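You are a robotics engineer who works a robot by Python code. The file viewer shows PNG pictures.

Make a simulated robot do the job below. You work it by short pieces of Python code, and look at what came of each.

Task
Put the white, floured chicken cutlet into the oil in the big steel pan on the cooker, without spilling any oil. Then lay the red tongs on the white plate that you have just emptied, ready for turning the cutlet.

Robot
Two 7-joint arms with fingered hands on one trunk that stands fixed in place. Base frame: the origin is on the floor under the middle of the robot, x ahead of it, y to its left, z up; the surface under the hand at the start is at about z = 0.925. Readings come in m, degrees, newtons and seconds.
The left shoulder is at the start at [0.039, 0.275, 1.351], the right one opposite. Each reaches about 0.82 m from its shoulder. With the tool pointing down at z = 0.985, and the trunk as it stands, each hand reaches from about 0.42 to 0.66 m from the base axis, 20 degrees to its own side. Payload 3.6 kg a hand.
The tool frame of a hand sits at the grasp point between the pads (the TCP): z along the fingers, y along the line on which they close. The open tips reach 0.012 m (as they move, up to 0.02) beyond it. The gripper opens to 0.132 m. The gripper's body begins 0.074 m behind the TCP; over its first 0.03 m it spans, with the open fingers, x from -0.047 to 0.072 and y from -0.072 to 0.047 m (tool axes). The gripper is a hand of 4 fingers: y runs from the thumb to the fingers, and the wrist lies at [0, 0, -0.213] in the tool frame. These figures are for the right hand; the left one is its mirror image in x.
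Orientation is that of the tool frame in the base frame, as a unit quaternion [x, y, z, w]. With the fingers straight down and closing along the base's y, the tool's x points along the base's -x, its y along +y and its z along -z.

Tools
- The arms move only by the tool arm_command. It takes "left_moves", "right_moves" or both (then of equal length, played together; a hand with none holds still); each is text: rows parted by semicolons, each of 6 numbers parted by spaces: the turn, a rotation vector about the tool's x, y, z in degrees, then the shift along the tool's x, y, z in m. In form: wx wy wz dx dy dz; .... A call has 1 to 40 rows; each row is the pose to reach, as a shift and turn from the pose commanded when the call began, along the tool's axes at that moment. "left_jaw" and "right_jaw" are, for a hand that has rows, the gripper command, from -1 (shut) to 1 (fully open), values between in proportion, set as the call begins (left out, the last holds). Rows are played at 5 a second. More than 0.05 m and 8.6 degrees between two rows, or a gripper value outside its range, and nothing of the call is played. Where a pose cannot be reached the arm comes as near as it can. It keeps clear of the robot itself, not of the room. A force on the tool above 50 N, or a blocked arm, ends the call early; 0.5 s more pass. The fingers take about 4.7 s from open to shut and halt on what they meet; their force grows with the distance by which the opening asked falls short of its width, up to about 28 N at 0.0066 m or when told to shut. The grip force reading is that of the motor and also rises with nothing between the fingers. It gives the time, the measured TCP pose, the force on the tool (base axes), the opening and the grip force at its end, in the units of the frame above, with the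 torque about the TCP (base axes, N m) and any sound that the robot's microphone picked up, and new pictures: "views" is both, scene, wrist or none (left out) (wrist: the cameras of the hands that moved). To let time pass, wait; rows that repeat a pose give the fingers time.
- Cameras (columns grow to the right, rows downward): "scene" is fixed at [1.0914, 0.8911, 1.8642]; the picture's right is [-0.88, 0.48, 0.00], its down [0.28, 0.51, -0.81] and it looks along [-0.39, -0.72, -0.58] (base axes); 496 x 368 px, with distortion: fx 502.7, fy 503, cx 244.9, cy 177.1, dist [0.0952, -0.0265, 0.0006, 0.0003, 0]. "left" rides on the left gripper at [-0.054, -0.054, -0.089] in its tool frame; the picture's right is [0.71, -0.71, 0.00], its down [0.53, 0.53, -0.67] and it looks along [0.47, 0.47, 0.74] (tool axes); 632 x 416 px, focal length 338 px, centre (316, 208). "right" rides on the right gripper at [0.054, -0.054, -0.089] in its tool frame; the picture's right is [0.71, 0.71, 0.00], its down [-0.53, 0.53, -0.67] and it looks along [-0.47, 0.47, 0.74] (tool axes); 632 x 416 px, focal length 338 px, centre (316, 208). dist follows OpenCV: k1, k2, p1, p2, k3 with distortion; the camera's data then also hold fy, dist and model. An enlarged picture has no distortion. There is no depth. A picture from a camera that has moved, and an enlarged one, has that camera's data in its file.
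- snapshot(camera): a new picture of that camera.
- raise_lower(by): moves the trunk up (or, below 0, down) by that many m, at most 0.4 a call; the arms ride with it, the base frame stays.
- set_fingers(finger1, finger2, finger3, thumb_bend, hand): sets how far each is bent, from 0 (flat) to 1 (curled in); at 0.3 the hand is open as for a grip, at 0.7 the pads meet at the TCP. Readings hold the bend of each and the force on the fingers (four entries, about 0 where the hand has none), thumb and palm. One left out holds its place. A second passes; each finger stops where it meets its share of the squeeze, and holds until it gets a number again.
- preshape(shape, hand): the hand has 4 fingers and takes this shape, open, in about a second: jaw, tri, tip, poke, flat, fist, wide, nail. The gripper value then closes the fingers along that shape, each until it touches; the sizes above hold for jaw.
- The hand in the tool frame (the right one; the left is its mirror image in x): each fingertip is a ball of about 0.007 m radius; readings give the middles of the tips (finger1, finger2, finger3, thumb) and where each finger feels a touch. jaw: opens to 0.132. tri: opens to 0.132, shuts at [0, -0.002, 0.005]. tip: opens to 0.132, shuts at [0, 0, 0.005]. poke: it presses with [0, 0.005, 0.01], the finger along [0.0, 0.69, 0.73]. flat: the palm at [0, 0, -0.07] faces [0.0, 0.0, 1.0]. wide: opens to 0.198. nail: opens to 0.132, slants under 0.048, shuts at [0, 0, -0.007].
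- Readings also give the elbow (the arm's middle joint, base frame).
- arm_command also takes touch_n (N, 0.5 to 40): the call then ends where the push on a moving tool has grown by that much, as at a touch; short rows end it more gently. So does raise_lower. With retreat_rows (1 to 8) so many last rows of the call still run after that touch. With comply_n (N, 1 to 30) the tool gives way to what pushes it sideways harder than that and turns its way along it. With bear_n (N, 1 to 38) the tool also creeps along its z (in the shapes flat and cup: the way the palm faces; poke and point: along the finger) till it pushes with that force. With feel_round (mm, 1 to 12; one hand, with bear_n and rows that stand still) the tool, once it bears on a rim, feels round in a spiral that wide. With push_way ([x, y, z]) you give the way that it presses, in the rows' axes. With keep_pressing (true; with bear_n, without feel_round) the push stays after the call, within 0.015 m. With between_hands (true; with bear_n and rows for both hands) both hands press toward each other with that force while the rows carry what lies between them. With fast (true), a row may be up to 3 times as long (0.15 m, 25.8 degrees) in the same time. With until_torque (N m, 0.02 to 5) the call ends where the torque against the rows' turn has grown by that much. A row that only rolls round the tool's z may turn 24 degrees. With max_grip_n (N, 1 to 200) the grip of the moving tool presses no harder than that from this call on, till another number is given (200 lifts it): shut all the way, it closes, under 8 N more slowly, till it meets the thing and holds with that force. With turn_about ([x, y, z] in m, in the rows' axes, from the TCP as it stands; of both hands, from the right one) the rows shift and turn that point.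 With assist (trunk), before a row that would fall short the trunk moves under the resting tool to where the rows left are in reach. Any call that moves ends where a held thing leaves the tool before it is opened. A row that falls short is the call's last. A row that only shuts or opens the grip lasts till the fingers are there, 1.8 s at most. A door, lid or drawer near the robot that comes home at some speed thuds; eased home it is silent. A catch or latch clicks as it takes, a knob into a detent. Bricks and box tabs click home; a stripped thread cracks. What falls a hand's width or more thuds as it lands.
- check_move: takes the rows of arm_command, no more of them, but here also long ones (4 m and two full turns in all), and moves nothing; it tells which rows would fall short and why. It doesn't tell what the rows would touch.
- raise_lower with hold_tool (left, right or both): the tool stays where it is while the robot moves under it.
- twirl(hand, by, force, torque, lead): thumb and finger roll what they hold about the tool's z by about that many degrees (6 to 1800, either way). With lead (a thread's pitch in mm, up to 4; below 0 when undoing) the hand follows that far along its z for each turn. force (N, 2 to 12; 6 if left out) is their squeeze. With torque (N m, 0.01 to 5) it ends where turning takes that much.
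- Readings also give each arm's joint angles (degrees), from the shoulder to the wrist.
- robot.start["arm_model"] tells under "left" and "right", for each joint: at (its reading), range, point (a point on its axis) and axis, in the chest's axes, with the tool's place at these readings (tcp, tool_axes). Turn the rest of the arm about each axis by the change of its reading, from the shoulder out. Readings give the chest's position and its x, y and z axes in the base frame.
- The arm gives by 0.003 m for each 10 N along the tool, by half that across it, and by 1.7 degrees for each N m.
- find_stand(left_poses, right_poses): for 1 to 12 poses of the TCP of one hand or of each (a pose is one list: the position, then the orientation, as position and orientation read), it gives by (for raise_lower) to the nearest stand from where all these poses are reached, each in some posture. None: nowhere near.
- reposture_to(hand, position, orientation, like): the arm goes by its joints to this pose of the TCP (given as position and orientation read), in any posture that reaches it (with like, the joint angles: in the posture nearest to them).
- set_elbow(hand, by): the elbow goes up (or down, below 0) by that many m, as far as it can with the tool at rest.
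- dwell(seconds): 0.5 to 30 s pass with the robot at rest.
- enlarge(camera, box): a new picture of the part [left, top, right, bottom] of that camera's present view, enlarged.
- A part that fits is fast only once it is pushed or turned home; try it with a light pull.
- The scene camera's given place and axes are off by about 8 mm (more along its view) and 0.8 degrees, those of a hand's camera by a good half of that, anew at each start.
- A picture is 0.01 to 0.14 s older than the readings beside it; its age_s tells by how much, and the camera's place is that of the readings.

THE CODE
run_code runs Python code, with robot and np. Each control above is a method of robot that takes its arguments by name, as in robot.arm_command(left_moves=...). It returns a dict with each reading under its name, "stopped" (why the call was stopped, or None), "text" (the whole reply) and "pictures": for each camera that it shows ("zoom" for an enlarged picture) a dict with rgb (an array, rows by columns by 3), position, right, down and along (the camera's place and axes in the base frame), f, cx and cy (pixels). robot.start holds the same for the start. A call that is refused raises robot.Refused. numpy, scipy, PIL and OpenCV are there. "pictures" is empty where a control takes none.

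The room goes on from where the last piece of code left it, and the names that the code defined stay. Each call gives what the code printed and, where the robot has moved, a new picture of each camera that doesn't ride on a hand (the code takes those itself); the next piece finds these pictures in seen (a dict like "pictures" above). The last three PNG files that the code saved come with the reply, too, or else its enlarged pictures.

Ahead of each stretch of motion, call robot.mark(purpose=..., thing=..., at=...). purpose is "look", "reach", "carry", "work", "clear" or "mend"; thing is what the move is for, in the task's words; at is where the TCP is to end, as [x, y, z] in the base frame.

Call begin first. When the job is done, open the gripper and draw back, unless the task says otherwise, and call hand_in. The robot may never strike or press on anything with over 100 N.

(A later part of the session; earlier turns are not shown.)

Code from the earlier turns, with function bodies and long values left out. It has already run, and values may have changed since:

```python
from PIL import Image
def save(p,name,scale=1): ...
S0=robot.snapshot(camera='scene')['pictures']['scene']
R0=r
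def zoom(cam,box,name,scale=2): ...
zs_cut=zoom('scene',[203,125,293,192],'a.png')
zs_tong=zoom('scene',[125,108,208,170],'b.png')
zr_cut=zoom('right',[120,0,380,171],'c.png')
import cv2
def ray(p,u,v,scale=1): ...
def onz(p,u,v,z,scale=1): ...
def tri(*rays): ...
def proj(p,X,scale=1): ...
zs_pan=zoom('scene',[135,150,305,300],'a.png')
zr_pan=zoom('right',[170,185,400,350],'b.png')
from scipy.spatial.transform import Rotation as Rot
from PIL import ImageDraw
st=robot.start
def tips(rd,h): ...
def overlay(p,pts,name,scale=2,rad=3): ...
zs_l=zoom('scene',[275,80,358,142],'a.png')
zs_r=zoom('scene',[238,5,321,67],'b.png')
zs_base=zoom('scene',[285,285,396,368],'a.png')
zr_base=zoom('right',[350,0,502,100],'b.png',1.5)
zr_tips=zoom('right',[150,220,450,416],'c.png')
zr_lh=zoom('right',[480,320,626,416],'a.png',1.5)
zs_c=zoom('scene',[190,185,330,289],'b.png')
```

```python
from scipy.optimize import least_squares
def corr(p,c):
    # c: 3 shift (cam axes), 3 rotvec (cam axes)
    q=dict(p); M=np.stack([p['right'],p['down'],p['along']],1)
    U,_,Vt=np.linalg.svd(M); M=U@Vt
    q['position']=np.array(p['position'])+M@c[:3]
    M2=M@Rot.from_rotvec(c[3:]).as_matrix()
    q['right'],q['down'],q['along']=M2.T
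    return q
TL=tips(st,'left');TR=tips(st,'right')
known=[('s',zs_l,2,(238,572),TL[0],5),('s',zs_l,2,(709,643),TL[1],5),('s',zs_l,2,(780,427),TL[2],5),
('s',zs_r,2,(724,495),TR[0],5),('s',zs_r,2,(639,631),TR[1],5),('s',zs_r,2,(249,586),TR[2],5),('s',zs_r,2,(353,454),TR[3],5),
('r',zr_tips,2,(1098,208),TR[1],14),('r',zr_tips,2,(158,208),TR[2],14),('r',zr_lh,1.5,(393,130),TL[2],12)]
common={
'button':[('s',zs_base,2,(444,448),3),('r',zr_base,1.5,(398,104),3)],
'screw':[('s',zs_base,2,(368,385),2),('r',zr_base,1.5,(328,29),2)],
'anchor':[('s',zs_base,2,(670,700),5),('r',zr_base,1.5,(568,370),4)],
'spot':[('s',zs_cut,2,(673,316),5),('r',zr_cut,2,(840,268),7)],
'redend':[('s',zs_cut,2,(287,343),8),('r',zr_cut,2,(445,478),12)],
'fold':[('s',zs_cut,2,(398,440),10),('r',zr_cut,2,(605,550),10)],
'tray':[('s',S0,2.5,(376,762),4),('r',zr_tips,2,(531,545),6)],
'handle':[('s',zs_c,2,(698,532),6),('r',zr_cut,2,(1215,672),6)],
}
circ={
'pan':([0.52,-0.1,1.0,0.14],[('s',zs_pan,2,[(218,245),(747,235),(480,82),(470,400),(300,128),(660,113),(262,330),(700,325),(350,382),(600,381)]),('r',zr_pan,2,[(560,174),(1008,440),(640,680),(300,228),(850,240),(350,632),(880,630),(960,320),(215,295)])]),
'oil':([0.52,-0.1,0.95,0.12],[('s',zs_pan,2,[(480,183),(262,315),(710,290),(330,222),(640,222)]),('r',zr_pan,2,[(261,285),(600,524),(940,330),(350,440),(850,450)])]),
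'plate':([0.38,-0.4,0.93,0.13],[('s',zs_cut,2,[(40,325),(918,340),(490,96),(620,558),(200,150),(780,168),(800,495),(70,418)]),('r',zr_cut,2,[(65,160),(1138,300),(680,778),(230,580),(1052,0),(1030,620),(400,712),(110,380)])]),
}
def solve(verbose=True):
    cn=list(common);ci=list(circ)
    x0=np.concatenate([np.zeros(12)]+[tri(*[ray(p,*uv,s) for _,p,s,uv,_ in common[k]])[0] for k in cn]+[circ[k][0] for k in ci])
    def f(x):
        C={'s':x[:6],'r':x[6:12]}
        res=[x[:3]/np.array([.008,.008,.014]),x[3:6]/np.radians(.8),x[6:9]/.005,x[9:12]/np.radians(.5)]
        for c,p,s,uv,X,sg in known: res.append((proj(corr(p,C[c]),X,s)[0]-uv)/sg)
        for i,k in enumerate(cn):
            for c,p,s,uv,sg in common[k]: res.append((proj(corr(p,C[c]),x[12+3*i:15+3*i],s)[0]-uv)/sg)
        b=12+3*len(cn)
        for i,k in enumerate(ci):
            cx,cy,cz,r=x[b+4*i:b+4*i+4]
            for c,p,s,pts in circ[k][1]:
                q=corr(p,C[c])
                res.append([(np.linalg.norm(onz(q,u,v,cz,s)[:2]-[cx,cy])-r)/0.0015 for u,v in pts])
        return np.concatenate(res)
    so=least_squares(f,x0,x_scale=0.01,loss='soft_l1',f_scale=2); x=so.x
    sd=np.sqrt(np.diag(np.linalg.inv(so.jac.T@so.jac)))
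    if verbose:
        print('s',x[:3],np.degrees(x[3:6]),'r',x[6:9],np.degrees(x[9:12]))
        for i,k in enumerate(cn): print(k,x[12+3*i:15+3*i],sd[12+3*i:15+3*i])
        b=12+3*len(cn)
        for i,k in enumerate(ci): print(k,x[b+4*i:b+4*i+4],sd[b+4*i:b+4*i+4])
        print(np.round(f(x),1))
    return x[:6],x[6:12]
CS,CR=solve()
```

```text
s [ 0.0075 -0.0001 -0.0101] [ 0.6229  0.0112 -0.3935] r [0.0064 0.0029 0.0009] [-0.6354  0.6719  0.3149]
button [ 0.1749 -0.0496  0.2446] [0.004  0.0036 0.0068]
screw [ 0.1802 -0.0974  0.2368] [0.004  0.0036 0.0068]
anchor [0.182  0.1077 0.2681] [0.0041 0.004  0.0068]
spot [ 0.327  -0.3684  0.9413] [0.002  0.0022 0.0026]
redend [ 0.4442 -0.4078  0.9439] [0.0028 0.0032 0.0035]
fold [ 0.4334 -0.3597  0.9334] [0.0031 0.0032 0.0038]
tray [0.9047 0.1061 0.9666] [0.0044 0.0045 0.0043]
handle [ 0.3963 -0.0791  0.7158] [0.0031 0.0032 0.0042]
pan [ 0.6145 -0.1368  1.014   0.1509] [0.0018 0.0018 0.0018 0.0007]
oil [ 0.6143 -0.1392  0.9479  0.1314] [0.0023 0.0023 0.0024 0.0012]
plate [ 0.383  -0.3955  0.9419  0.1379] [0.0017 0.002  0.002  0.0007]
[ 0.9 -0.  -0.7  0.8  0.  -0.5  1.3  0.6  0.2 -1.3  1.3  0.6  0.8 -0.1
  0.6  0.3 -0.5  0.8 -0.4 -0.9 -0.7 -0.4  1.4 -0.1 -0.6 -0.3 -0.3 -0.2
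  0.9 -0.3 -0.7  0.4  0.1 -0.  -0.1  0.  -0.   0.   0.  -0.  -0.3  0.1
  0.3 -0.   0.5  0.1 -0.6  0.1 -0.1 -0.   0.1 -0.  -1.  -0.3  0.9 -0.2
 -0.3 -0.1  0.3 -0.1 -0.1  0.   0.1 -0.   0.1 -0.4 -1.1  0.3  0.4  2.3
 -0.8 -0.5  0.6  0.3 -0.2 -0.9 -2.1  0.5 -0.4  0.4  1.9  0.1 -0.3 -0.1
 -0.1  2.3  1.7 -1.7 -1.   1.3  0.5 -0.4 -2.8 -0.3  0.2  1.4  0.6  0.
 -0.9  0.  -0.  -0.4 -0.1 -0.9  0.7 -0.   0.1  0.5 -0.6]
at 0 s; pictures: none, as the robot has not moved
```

```python
def ortho(p,z,xr,yr,name,ppm=3000,grid=0.02,pts=None):
    # image: up=+x, left=+y
    H=int((xr[1]-xr[0])*ppm);W=int((yr[1]-yr[0])*ppm)
    xs=xr[1]-np.arange(H)/ppm; ys=yr[1]-np.arange(W)/ppm
    X,Y=np.meshgrid(xs,ys,indexing='ij')
    P=np.stack([X.ravel(),Y.ravel(),np.full(X.size,z)],1)
    uv=proj(p,P).reshape(H,W,2).astype(np.float32)
    im=Image.fromarray(cv2.remap(np.asarray(p['rgb']).astype(np.uint8),uv[...,0],uv[...,1],cv2.INTER_CUBIC))
    d=ImageDraw.Draw(im,'RGBA')
    for x in np.arange(np.ceil(xr[0]/grid)*grid,xr[1],grid):
        v=(xr[1]-x)*ppm; d.line([0,v,W,v],fill=(0,255,255,70)); d.text((2,v),'%.2f'%x,fill=(255,255,0))
    for y in np.arange(np.ceil(yr[0]/grid)*grid,yr[1],grid):
        u=(yr[1]-y)*ppm; d.line([u,0,u,H],fill=(0,255,255,70)); d.text((u,2),'%.2f'%y,fill=(255,255,0))
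    if pts is not None:
        for q in pts:
            u=(yr[1]-q[1])*ppm;v=(xr[1]-q[0])*ppm;r_=0.007*ppm; d.ellipse([u-r_,v-r_,u+r_,v+r_],outline=(0,0,255,255))
    im.save(name)
ortho(corr(zr_cut,CR),0.937,(0.23,0.54),(-0.55,-0.24),'a.png')
ortho(corr(zs_cut,CS),0.935,(0.23,0.54),(-0.55,-0.24),'b.png')
zs_w=zoom('scene',[95,60,315,224],'c.png')
ortho(corr(zs_w,CS),0.925,(0.15,0.85),(-0.85,-0.15),'c.png',1500,0.05)
```

```text
c.png {'f': 1135.4, 'cx': 336.8, 'cy': 262.9} (369, 496, 3)
at 0 s; pictures: a.png, b.png, c.png
```

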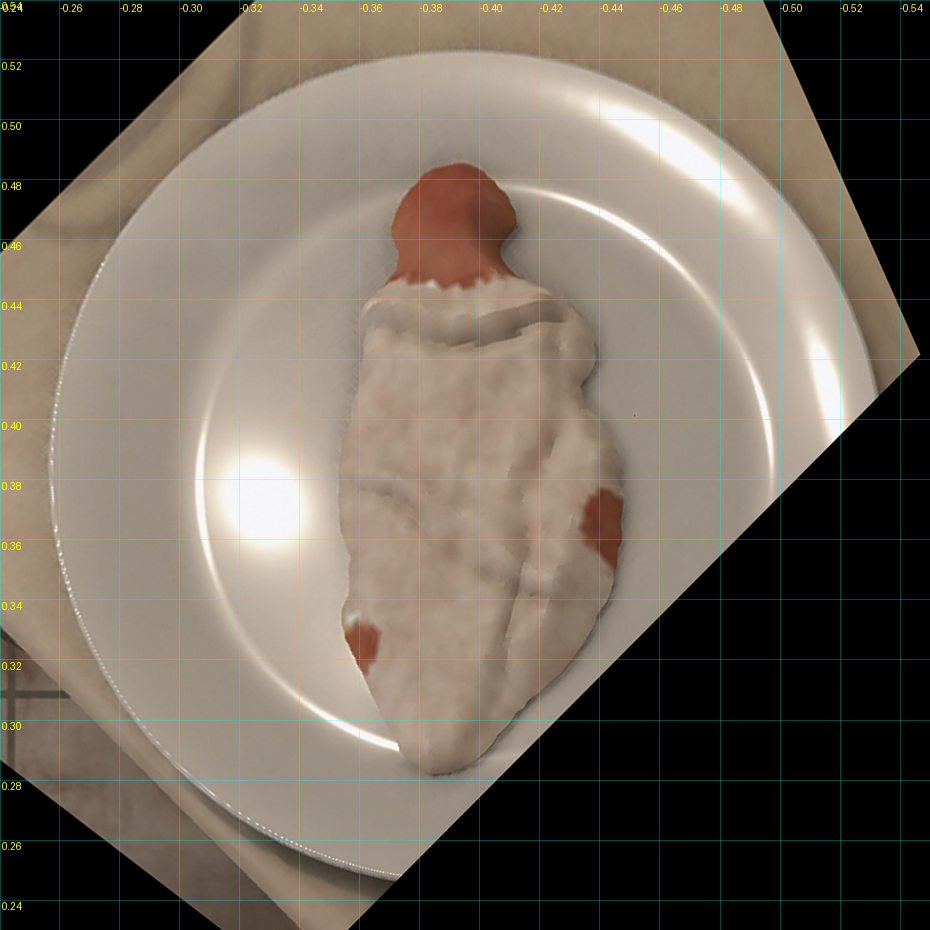

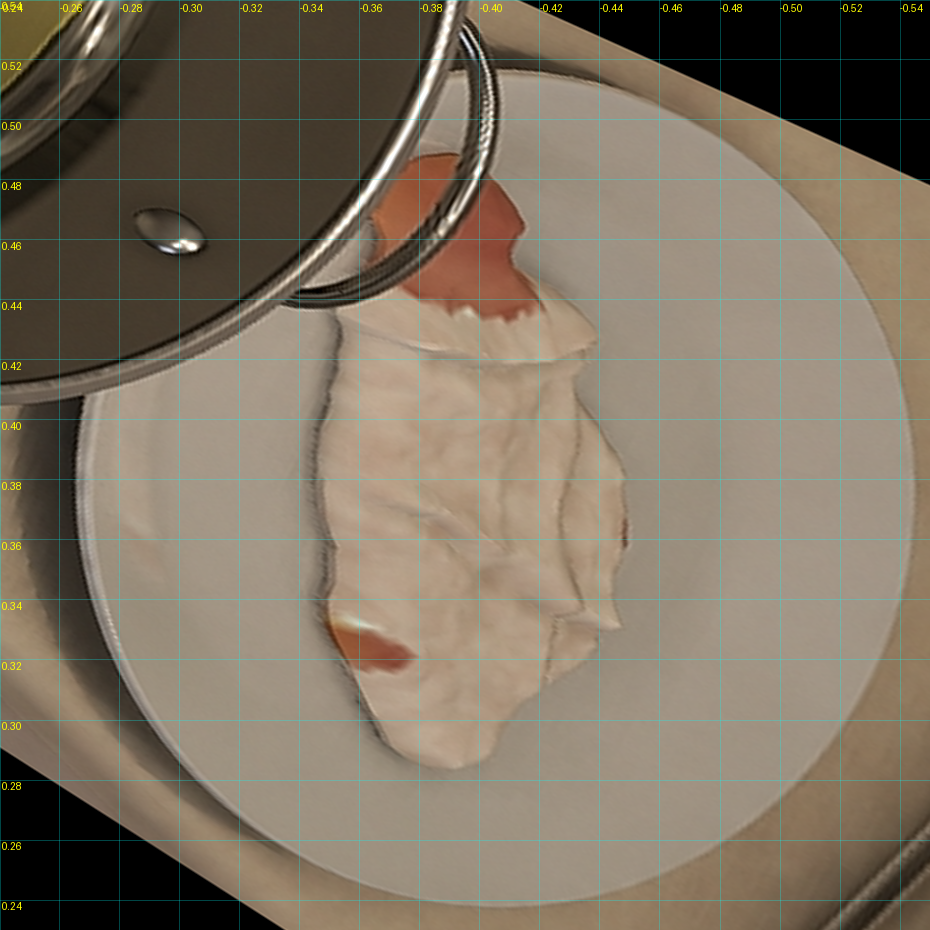

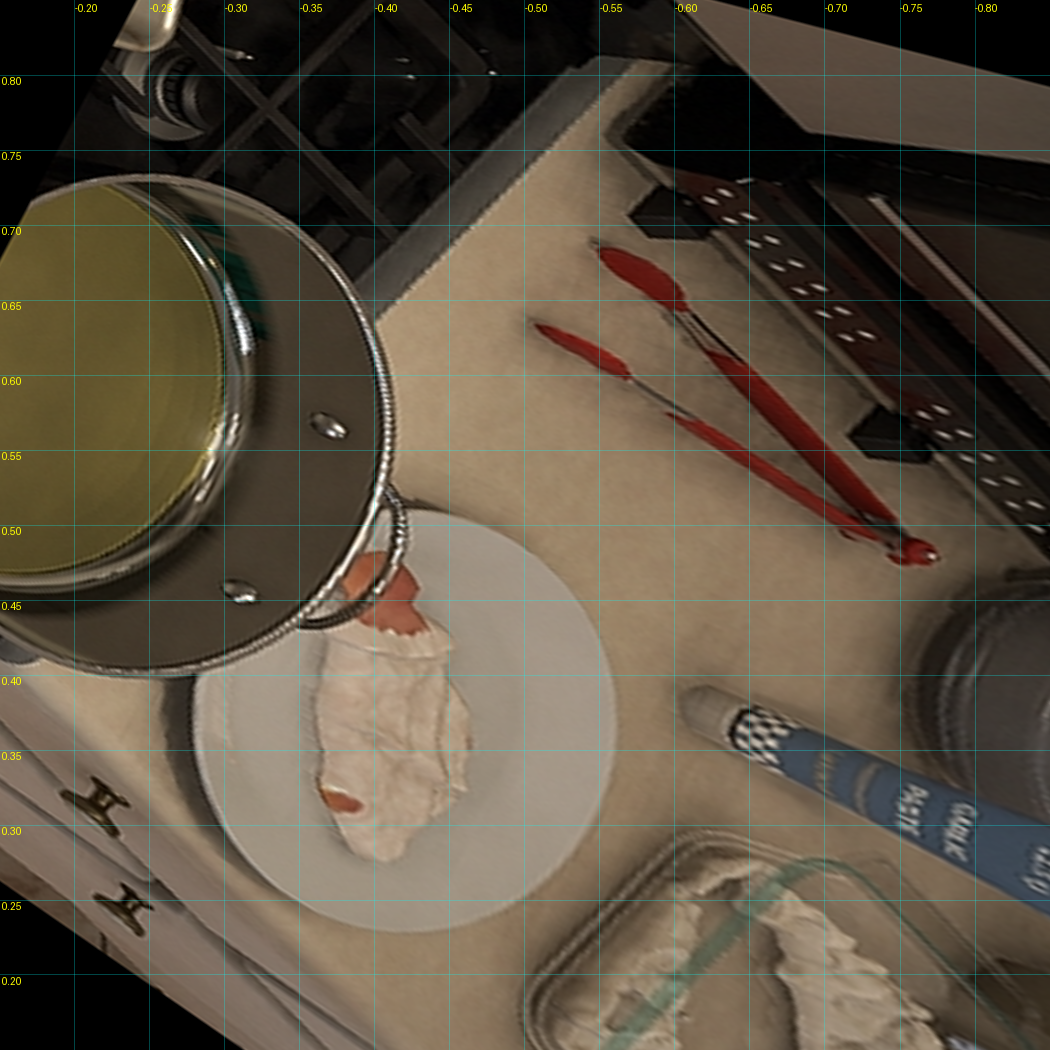

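```python
R_down=Rot.from_quat([0,1,0,0])
def Rz(a): return Rot.from_euler('z',a,degrees=True)
def ori(yaw,tilt=0,tdir=0):
    # fingers lean toward azimuth tdir by tilt
    ax=np.array([np.sin(np.radians(tdir)),-np.cos(np.radians(tdir)),0])
    return Rot.from_rotvec(ax*np.radians(tilt))*Rz(yaw)*R_down
print(ori(0,20,0).apply([0,0,1]))
def pose(p,R): return list(map(float,p))+list(map(float,R.as_quat()))
def fs(*ps):
    try:
        r=robot.find_stand(right_poses=[pose(*q) for q in ps]); return r['text']
    except robot.Refused as e: return 'REF '+str(e)
print('cut',fs(([0.378,-0.398,0.942],ori(-45))))
print('pan',fs(([0.612,-0.138,0.96],ori(-45))))
print('pan near',fs(([0.595,-0.143,0.96],ori(-45))))
for t in (0,10,15,20,25,30):
    print('tongs',t,fs(([0.565,-0.64,0.937],ori(-52,t,-35))))
zt=corr(zs_tong,CS)
for n,u,v,z in [('hinge top',653,131,0.955),('hinge bot',660,213,0.925),('tipA',283,600,0.935),('tipB',502,625,0.935),('A grip end top',418,392,0.952),('A grip end bot',420,437,0.93),('B grip end top',570,408,0.952),('B end bot',580,447,0.93),('foot1',190,590,0.925),('foot1b',222,555,0.925),('foot2',487,257,0.925),('foot2b',513,228,0.925)]:
    print(n,onz(zt,u,v,z,2))
zr_t=zoom('right',[0,0,152,100],'a.png',1.5)
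zs_t2=zoom('scene',[90,55,240,167],'b.png')
zs_cut2=zoom('scene',[215,135,279,183],'c.png')
```

```text
[ 0.342   0.     -0.9397]
cut by: 0.0
pan by: None
pan near by: None
tongs 0 by: None
tongs 10 by: None
tongs 15 by: None
tongs 20 by: -0.2
tongs 25 by: -0.2
tongs 30 by: -0.2
hinge top [ 0.4992 -0.7143  0.955 ]
hinge bot [ 0.4989 -0.7144  0.925 ]
tipA [ 0.688  -0.5345  0.935 ]
tipB [ 0.637  -0.4928  0.935 ]
A grip end top [ 0.6213 -0.5995  0.952 ]
A grip end bot [ 0.6189 -0.6101  0.93  ]
B grip end top [ 0.5846 -0.5698  0.952 ]
B end bot [ 0.5782 -0.5822  0.93  ]
foot1 [ 0.706  -0.5676  0.925 ]
foot1b [ 0.6915 -0.5816  0.925 ]
foot2 [ 0.5587 -0.7131  0.925 ]
foot2b [ 0.5445 -0.727   0.925 ]
a.png {'f': 1407.6, 'cx': 1313.9, 'cy': 864.8} (416, 632, 3)
b.png {'f': 1664.5, 'cx': 510.4, 'cy': 401.9} (369, 496, 3)
c.png {'f': 3864.1, 'cx': 231.5, 'cy': 323.3} (369, 496, 3)
at 0 s; pictures: scene, a.png, b.png, c.png
```

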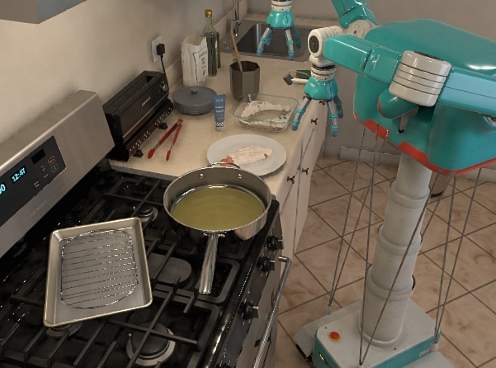

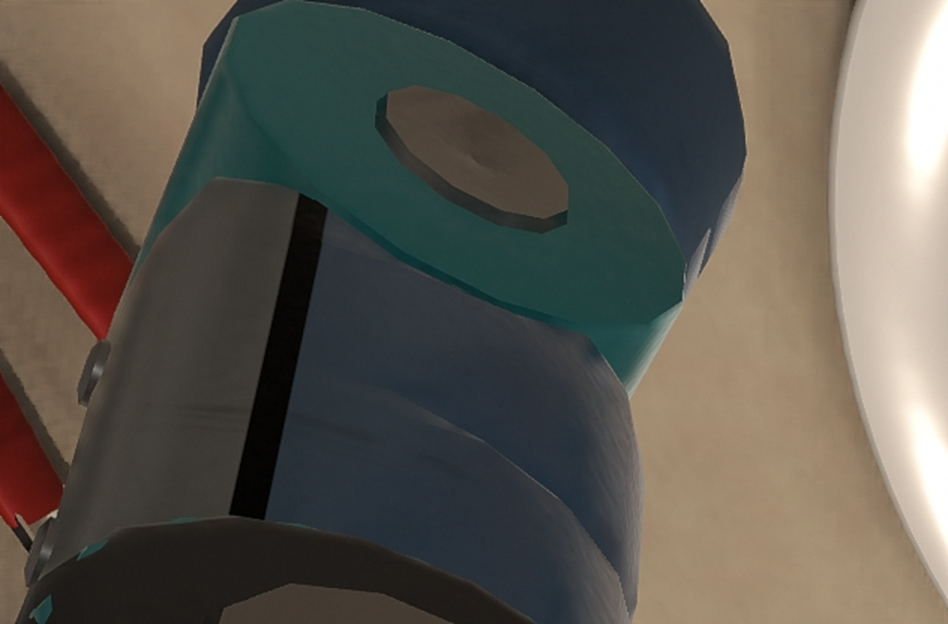

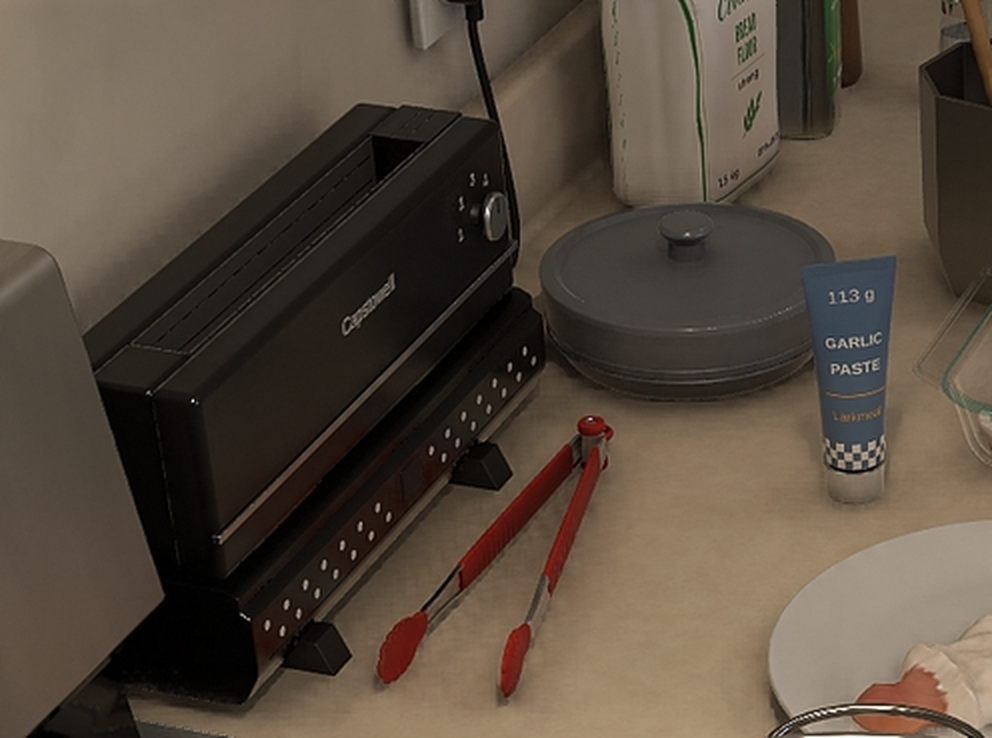

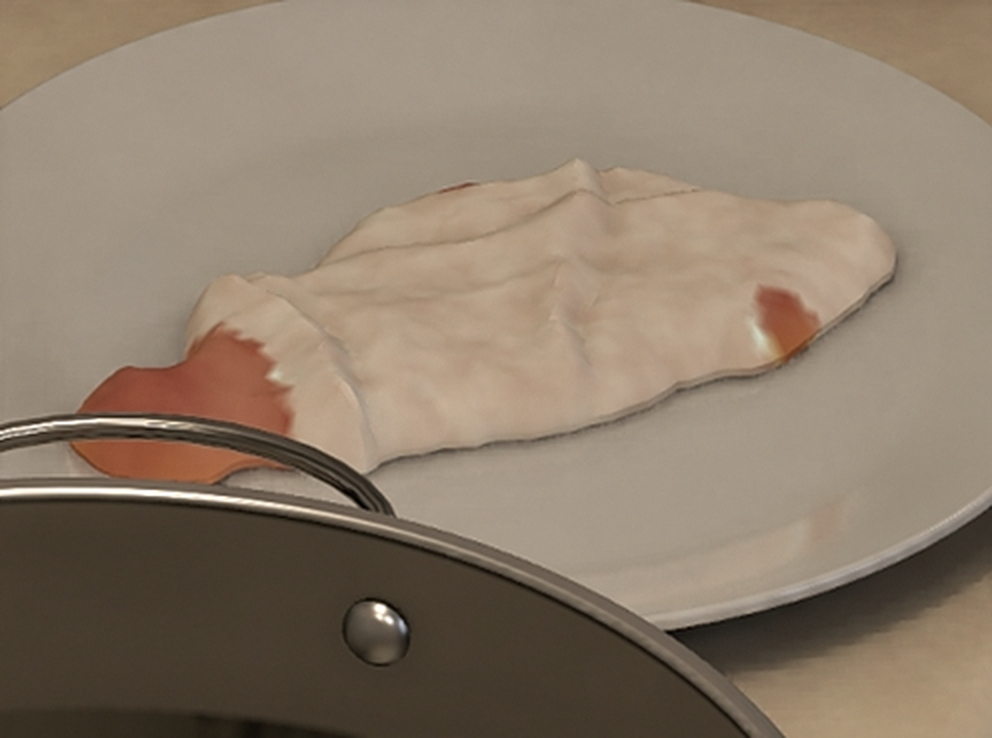

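```python
AM=robot.start['arm_model']
CH0=np.array(st['chest position']); CA=np.array(st['chest axes']).T
def fk(q,h='right',dz=0,full=False):
    m=AM[h]; R=np.eye(3); t=np.zeros(3); pts=[]
    for i in range(7):
        a=np.array(m['axis'][i]);a=a/np.linalg.norm(a);p=np.array(m['point'][i])
        pts.append(R@p+t)
        Ri=Rot.from_rotvec(a*np.radians(q[i]-m['at'][i])).as_matrix()
        t=t+R@(p-Ri@p); R=R@Ri
    tcp=R@np.array(m['tcp'])+t; Rt=R@np.array(m['tool_axes']).T
    o=CH0+[0,0,dz]
    if full: return (CA@np.array(pts+[tcp]).T).T+o
    return CA@tcp+o,Rot.from_matrix(CA@Rt)
def ik(p,R,h='right',dz=0,q0=None):
    m=AM[h]; lo,hi=np.array(m['range']).T
    q0=np.array(m['at'] if q0 is None else q0,float)
    def f(q):
        a,b=fk(q,h,dz); return np.concatenate([(a-p)*1000,np.degrees((b*R.inv()).as_rotvec())*5,(q-q0)*0.003])
    s=least_squares(f,np.clip(q0,lo+2.1,hi-2.1),bounds=(lo+2,hi-2)); a,b=fk(s.x,h,dz)
    return s.x,np.linalg.norm(a-p),np.degrees((b*R.inv()).magnitude())
print(fk(AM['right']['at'],full=True))
for dz in (0,-0.1,-0.15,-0.2):
    for n,p,R in [('cut',[0.378,-0.398,0.942],ori(-45)),('pan',[0.612,-0.138,0.96],ori(-45)),('pan near',[0.585,-0.145,0.96],ori(-45)),('tongs0',[0.565,-0.64,0.937],ori(-52)),('tongs15',[0.565,-0.64,0.937],ori(-52,15,-35)),('tongs20',[0.565,-0.64,0.937],ori(-52,20,-35))]:
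        q,e,a=ik(np.array(p),R,dz=dz); print(dz,n,np.round(q),round(e,4),round(a,1))
for x in (0.585,0.575,0.565,0.555): print(x,fs(([x,-0.148,0.96],ori(0))))
for t in (4,6,8,10,12): print(t,fs(([0.605,-0.14,0.96],ori(-45,t,14))))
```

```text
[[ 0.0194 -0.2145  1.3257]
 [ 0.0306 -0.2815  1.3289]
 [ 0.0142 -0.359   1.3788]
 [ 0.0035 -0.539   1.5054]
 [ 0.0944 -0.5089  1.5185]
 [ 0.2602 -0.4055  1.5071]
 [ 0.2602 -0.4055  1.4521]
 [ 0.2602 -0.4055  1.2942]]
0 cut [  20.   61.  -33.  106. -118.   87.  170.] 0.0 0.0
0 pan [ 78.   5. -90.  11. -78.  72. 155.] 0.0069 1.0
0 pan near [  70.   16.  -66.   38. -107.   78.  168.] 0.0 0.0
0 tongs0 [ 61.  48. -90.  11. -64.  65. 113.] 0.0425 5.8
0 tongs15 [ 60.  47. -90.  11. -65.  53. 114.] 0.0091 1.1
0 tongs20 [  53.   50.  -57.   21. -100.   52.  122.] 0.0 0.0
-0.1 cut [  20.   58.  -14.  114. -115.  108.  170.] 0.0 0.0
-0.1 pan [-64. 145.  55. 105. -60.  40. 170.] 0.2184 22.4
-0.1 pan near [  68.   18.  -40.   51. -126.   99.  170.] 0.0 0.0
-0.1 tongs0 [ 70.  52. -90.  11. -66.  76. 113.] 0.0274 4.0
-0.1 tongs15 [  59.   60.  -55.   33. -101.   68.  126.] 0.0 0.0
-0.1 tongs20 [  53.   64.  -52.   46. -106.   64.  135.] 0.0 0.0
-0.15 cut [-53. 145.  27. 110. -58.  44. 164.] 0.0 0.0
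-0.15 pan [-64. 145.  60. 102. -59.  45. 170.] 0.1988 22.3
-0.15 pan near [-64. 145.  60. 103. -59.  46. 170.] 0.1801 20.9
-0.15 tongs0 [ 75.  54. -90.  11. -68.  81. 113.] 0.024 3.5
-0.15 tongs15 [  61.   64.  -53.   38. -102.   74.  128.] 0.0 0.0
-0.15 tongs20 [  56.   68.  -50.   50. -106.   70.  135.] 0.0 0.0
-0.2 cut [-41. 145.  21. 110. -51.  49. 159.] 0.0 0.0
-0.2 pan [-64. 145.  65. 100. -59.  50. 170.] 0.1834 22.3
-0.2 pan near [-64. 145.  65. 100. -58.  51. 170.] 0.1647 20.7
-0.2 tongs0 [ 79.  56. -90.  11. -70.  85. 113.] 0.0231 3.4
-0.2 tongs15 [  66.   66.  -53.   40. -103.   79.  129.] 0.0 0.0
-0.2 tongs20 [  60.   70.  -49.   51. -106.   76.  135.] 0.0 0.0
0.585 by: -0.2
0.575 by: -0.2
0.565 by: -0.2
0.555 by: -0.2
4 by: -0.2
6 by: -0.2
8 by: -0.2
10 by: -0.2
12 by: -0.2
at 0 s; pictures: scene
```

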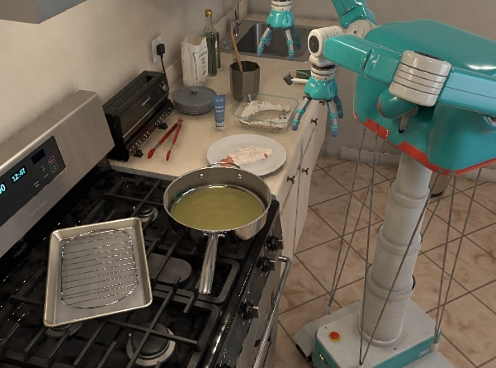

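```python
for x in (0.5,0.53,0.55,0.58,0.59,0.60,0.61,0.63,0.66,0.7): print(x,fs(([x,-0.14,0.96],ori(45))), ik(np.array([x,-0.14,0.96]),ori(45),dz=-0.2,q0=[68,18,-40,51,-126,99,90])[0].round())
for t in (10,12,14,16,18): print('tongs',t,fs(([0.555,-0.645,0.94],ori(51,t,-35))),fs(([0.555,-0.645,0.94],ori(6,t,-35))),ik(np.array([0.555,-0.645,0.94]),ori(51,t,-35),dz=-0.2,q0=[68,58,-40,51,-106,79,30])[0].round())
CUR={'p':np.array(st['right_position']),'R':Rot.from_quat(st['right_orientation'])}
def rows(poses,base=None):
    b=base or CUR; out=[]
    for p,R in poses:
        w=np.degrees((b['R'].inv()*R).as_rotvec()); d=b['R'].inv().apply(np.array(p)-b['p'])
        out.append(' '.join('%.3f'%v for v in w)+' '+' '.join('%.5f'%v for v in d))
    return '; '.join(out)
def chk(poses):
    try: return robot.check_move(right_moves=rows(poses))['text']
    except robot.Refused as e: return 'REF '+str(e)
print(chk([([0.378,-0.398,1.05],ori(45)),([0.378,-0.398,0.942],ori(45)),([0.378,-0.398,1.07],ori(45)),([0.58,-0.14,1.07],ori(45)),([0.58,-0.14,0.96],ori(45)),([0.59,-0.14,0.96],ori(45)),([0.60,-0.14,0.96],ori(45)),([0.61,-0.14,0.96],ori(45))]))
print(chk([([0.5,-0.6,1.1],ori(51,25,-35))]+[([0.555,-0.645,0.94],ori(51,t,-35)) for t in (30,26,24,22,20,18,16)]))
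```

```text
0.5 by: -0.2 [  69.   30.  -42.   85. -109.  113.  103.]
0.53 by: -0.2 [  71.   27.  -40.   75. -114.  113.   96.]
0.55 by: -0.2 [  72.   23.  -37.   68. -119.  113.   91.]
0.58 by: -0.2 [  76.   21.  -38.   55. -121.  109.   84.]
0.59 by: -0.2 [  78.   19.  -38.   50. -121.  108.   81.]
0.6 by: None [  80.   18.  -38.   44. -122.  106.   78.]
0.61 by: None [  83.   16.  -39.   37. -122.  104.   75.]
0.63 by: None [ 96.  11. -84.  11. -78.  91.  64.]
0.66 by: None [ 96.  12. -90.  11. -72.  87.  63.]
0.7 by: None [ 96.  12. -90.  11. -73.  84.  62.]
tongs 10 by: None by: None [  68.   61.  -45.   28. -109.   86.   17.]
tongs 12 by: None by: None [  65.   64.  -44.   35. -109.   85.   21.]
tongs 14 by: None by: None [  62.   66.  -44.   41. -108.   83.   24.]
tongs 16 by: -0.2 by: -0.2 [  60.   68.  -43.   46. -108.   82.   27.]
tongs 18 by: -0.2 by: -0.2 [  58.   70.  -43.   50. -109.   80.   30.]
right hand would fall short: row 8 (row 8: the arm is stretched; short by 0.005 m and 0.0 degrees; the last pose is in reach with the trunk moved by -0.05 m; with assist the robot looks for a place from which the rows are in reach)
right fingertips at the last pose, as now bent (base frame): [[0.557, -0.192, 0.956], [0.557, -0.091, 0.956], [0.659, -0.091, 0.956], [0.66, -0.193, 0.956]]
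every row is in reach
right fingertips at the last pose, as now bent (base frame): [[0.51, -0.703, 0.936], [0.501, -0.604, 0.918], [0.6, -0.591, 0.939], [0.609, -0.692, 0.958]]
at 0 s; pictures: scene
```

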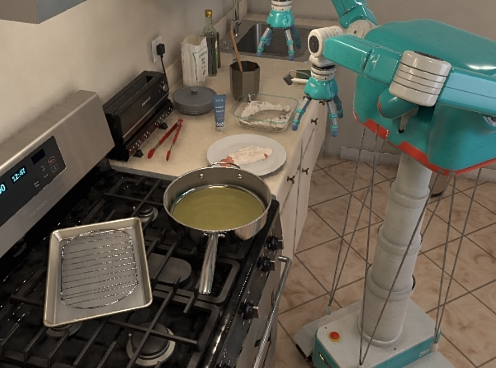

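```python
def show(r,h='right'):
    print('stopped',r['stopped'],'t',r['t'])
    for k in ('position','orientation','ft_force','torque','grip_width','grip_force','bend','finger forces','fingertips','joint angles','elbow'):
        print(' ',k,r.get(h+'_'+k))
    print('  chest',r.get('chest position'),'left',r.get('left_position'))
def sync(r):
    CUR['p']=np.array(r['right_position']); CUR['R']=Rot.from_quat(r['right_orientation'])
V0=robot.enlarge(camera='right',box=[160,0,360,132])['pictures']['zoom']
robot.mark(purpose='reach',thing='floured chicken cutlet',at=[0.378,-0.398,0.942])
r1=robot.raise_lower(by=-0.12); print(r1['text']); sync(r1)
R1=robot.snapshot(camera='right')['pictures']['right']; save(R1,'a.png',2)
```

```text
t: 2.1
left_position: [0.3493, -0.0545, 1.1089]
left_orientation: [-0.001, 1.0, 0.001, 0.0]
left_ft_force: [-0.3, 0.1, 0.3]
left_torque: [-0.01, 0.0, 0.01]
left_grip_width: 0.1321
left_grip_force: 0.0
left_shape: jaw
left_bend: [0.3, 0.3, 0.3, 0.3]
left_finger forces: [0.0, 0.1, 0.1, 0.0, 0.1, 0.0]
left_fingertips: [[-0.0732, -0.0001, 0.0048], [-0.0002, 0.0733, 0.0053], [0.0726, -0.0002, 0.0058], [0.0001, -0.0731, 0.0053]]
left_joint angles: [106.6, 20.1, -72.6, 91.9, -74.1, 89.8, 4.0]
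left_elbow: [0.3388, 0.238, 1.3172]
right_position: [0.262, -0.4068, 1.1729]
right_orientation: [0.0, 1.0, 0.001, 0.0]
right_ft_force: [0.5, 0.1, -0.3]
right_torque: [-0.03, -0.01, 0.0]
right_grip_width: 0.1318
right_grip_force: 0.1
right_shape: jaw
right_bend: [0.3, 0.3, 0.3, 0.3]
right_finger forces: [0.0, 0.1, 0.0, 0.0, 0.1, 0.0]
right_fingertips: [[0.0721, -0.0003, 0.0045], [-0.0011, 0.0716, 0.0052], [-0.072, -0.0002, 0.0055], [-0.0012, -0.0732, 0.0053]]
right_joint angles: [28.0, 136.6, -15.1, 128.0, -44.7, 78.3, 113.9]
right_elbow: [-0.0089, -0.5051, 1.4275]
trunk travel left (down, up): [-0.482, 0.194]
chest position: [0.0042, -0.0001, 1.205]
chest axes: [[0.9999, 0.0001, -0.0138], [-0.0001, 1.0, 0.0], [0.0138, 0.0, 0.9999]]
at 2 s; pictures: scene, a.png
```

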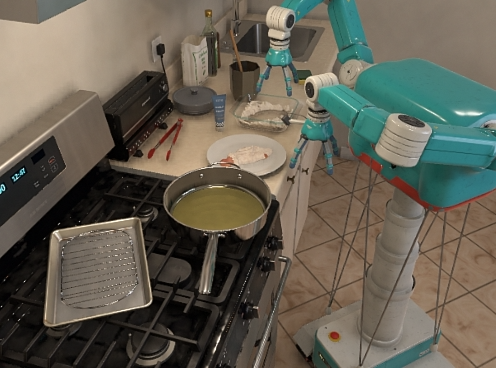

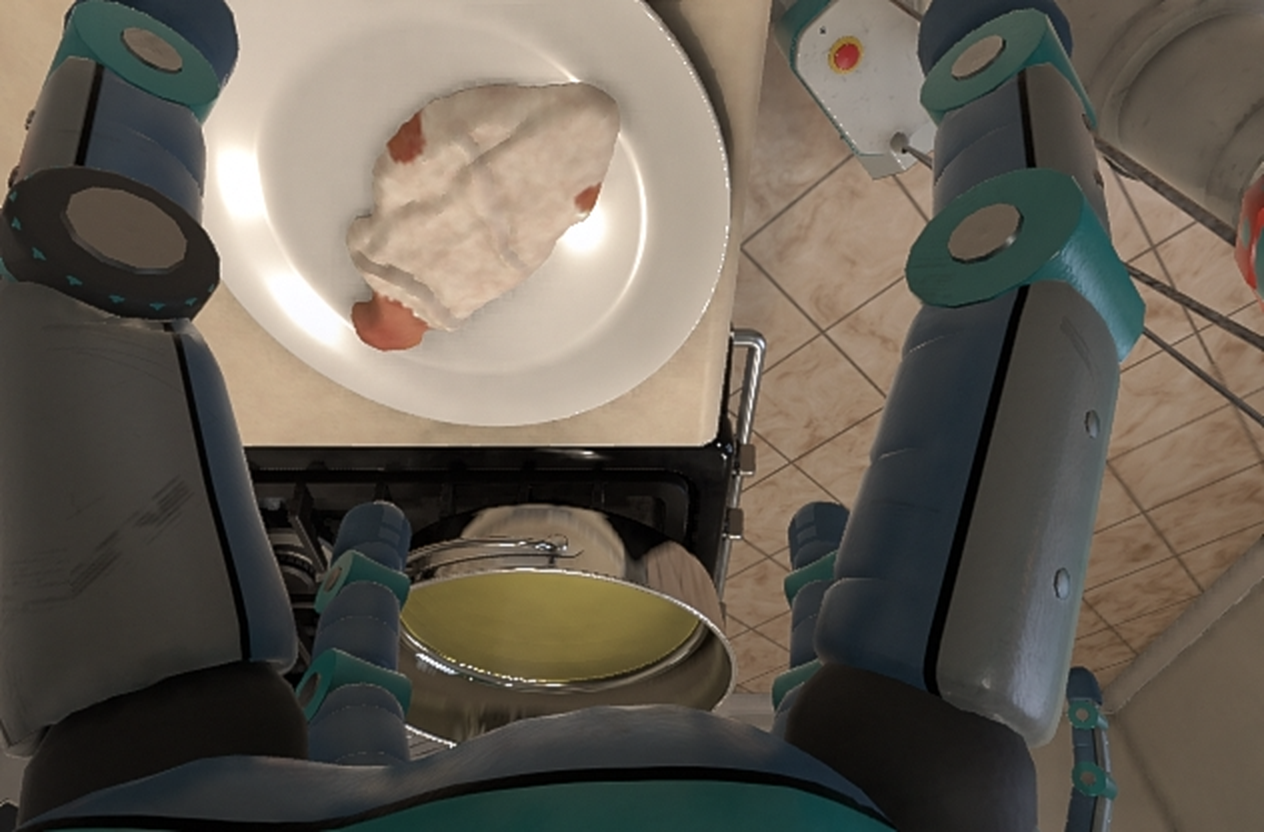

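```python
V1=robot.enlarge(camera='right',box=[135,35,350,177])['pictures']['zoom']
P1=robot.enlarge(camera='right',box=[170,215,400,366])['pictures']['zoom']
from scipy.interpolate import BSpline, interp1d
from scipy.spatial.transform import Slerp
def path(ctrl,R1,n=None,v=0.03,w=6.0,rs=(0,1),R0=None,ease=True):
    # smooth curve through start, guided by control points, ending at last
    P=np.array([CUR['p']]+[np.array(c,float) for c in ctrl]); k=min(2,len(P)-1)
    kn=np.concatenate([np.zeros(k),np.linspace(0,1,len(P)-k+1),np.ones(k)])
    C=BSpline(kn,P,k)(np.linspace(0,1,400)); s=np.concatenate([[0],np.cumsum(np.linalg.norm(np.diff(C,axis=0),axis=1)+1e-9)]); L=s[-1]
    R0=R0 or CUR['R']; ang=np.degrees((R0.inv()*R1).magnitude())
    if n is None: n=int(np.ceil(max(L/v,ang/w/(rs[1]-rs[0]),1)*(1.4 if ease else 1)))
    t=np.arange(1,n+1)/n
    u=0.2*t+0.8*(3*t**2-2*t**3) if ease else t
    sl=Slerp([0,1],Rot.concatenate([R0,R1])); fi=interp1d(s/L,C,axis=0)
    return [(fi(min(a,1)),sl(float(np.clip((a-rs[0])/(rs[1]-rs[0]),0,1)))) for a in u]
def go(poses,**kw):
    r=robot.arm_command(right_moves=rows(poses),**kw)
    if r['stopped'] is None and 'bear_n' not in kw: CUR['p']=np.array(poses[-1][0],float);CUR['R']=poses[-1][1]
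    else: sync(r)
    show(r); return r
ps=path([[0.345,-0.41,1.11],[0.365,-0.41,1.0]],ori(40))
print(len(ps),chk(ps+[([0.375,-0.398,0.942],ori(45)),([0.378,-0.398,1.07],ori(45)),([0.61,-0.14,1.07],ori(45)),([0.61,-0.14,0.96],ori(45))]))
r2=go(ps)
R2=robot.snapshot(camera='right')['pictures']['right']; save(R2,'a.png',2)
save(P1,'b.png',2)
```

```text
10 every row is in reach
right fingertips at the last pose, as now bent (base frame): [[0.558, -0.19, 0.955], [0.558, -0.088, 0.955], [0.66, -0.088, 0.955], [0.661, -0.191, 0.955]]
stopped None t 5.2
  position [0.3638, -0.4095, 1.0007]
  orientation [-0.341, 0.94, -0.001, -0.003]
  ft_force [-0.3, 0.0, -0.1]
  torque [0.01, -0.02, 0.01]
  grip_width 0.1318
  grip_force 0.0
  bend [0.3, 0.3, 0.3, 0.3]
  finger forces [0.0, 0.0, 0.0, 0.0, 0.0, 0.0]
  fingertips [[0.0721, -0.0003, 0.0045], [-0.0011, 0.0716, 0.0052], [-0.072, -0.0002, 0.0055], [-0.0012, -0.0732, 0.0053]]
  joint angles [-44.0, 137.7, 25.5, 113.6, -60.8, 51.6, 79.3]
  elbow [0.1484, -0.499, 1.3833]
  chest [0.004, -0.0009, 1.2033] left [0.3494, -0.0536, 1.108]
at 5 s; pictures: scene, a.png, b.png
```

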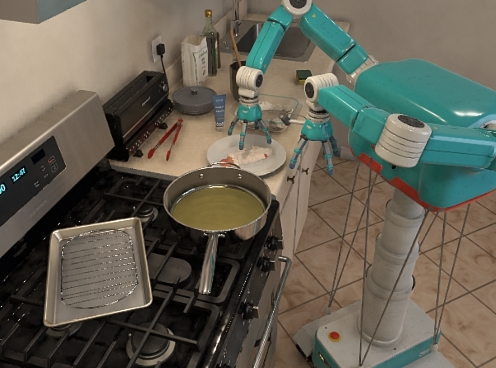

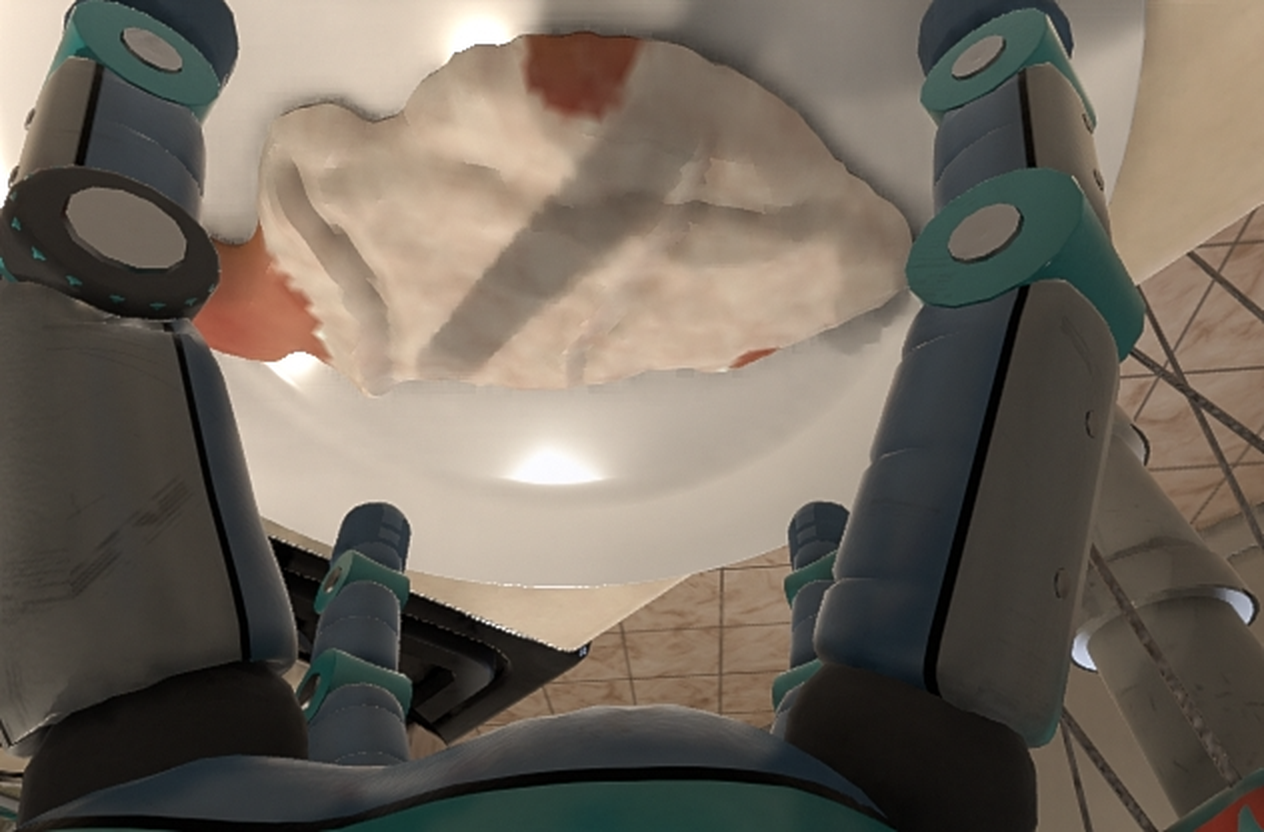

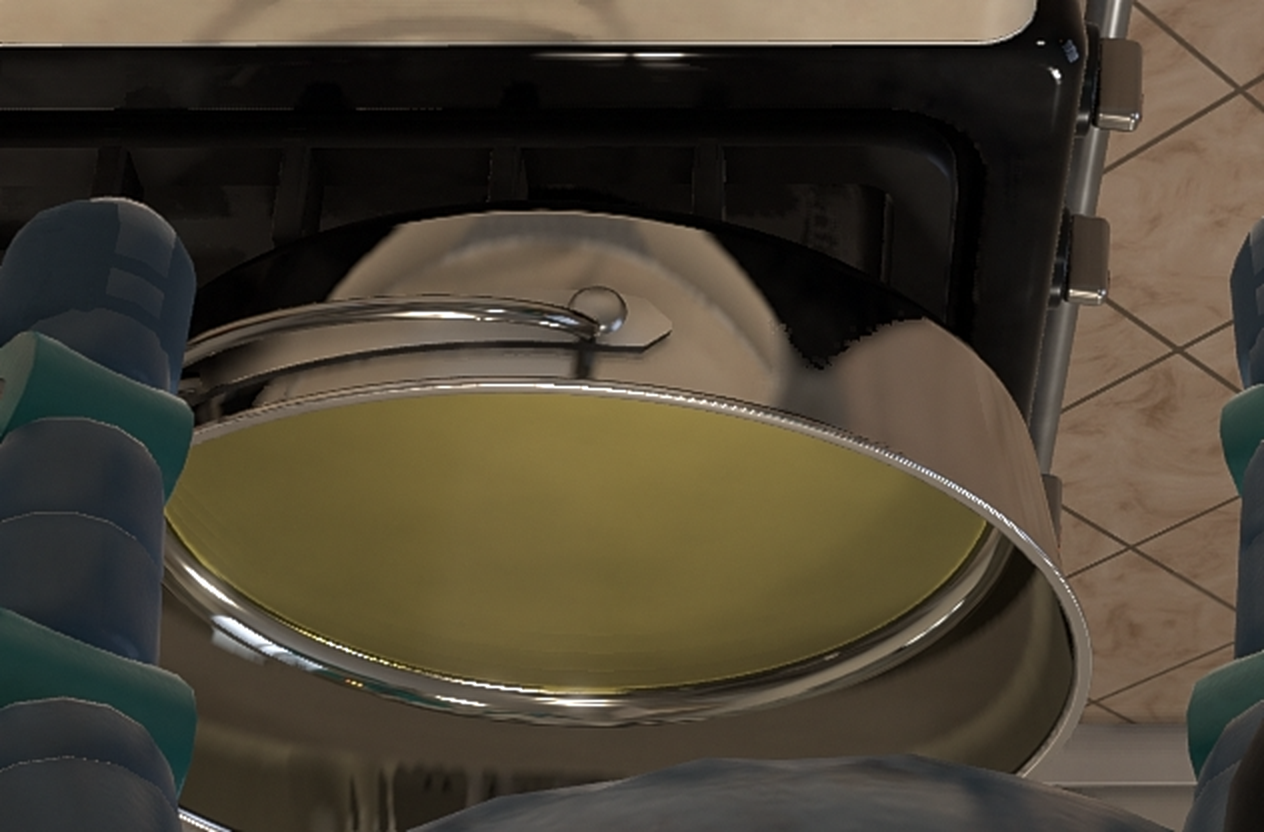

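```python
V2=robot.enlarge(camera='right',box=[90,0,470,250])['pictures']['zoom']
def tipsat(p,R,r=0.0725): return np.array(p)+R.apply([[r,0,.005],[0,r,.005],[-r,0,.005],[0,-r,.005]])
T=tipsat([0.376,-0.398,0.942],ori(45))
ortho(corr(V1,CR),0.933,(0.27,0.50),(-0.48,-0.32),'a1.png',4000,pts=T)
ortho(corr(V2,CR),0.933,(0.27,0.50),(-0.48,-0.32),'a2.png',4000,pts=T)
im=Image.new('RGB',(1280,920)); im.paste(Image.open('a1.png'),(0,0)); im.paste(Image.open('a2.png'),(640,0)); 
import os; os.remove('a1.png'); os.remove('a2.png'); im.save('a.png')
zs_h=zoom('scene',[205,110,295,177],'b.png')
print(overlay(corr(zs_h,CS),tips(r2,'right'),'b.png'))
save(V1,'c.png',2)
```

```text
b.png {'f': 2773.6, 'cx': 219.8, 'cy': 369.2} (369, 496, 3)
[[571.4158 193.2034]
 [705.0026 347.9916]
 [401.6806 414.6519]
 [272.8158 258.3769]]
at 5 s; pictures: a.png, b.png, c.png
```

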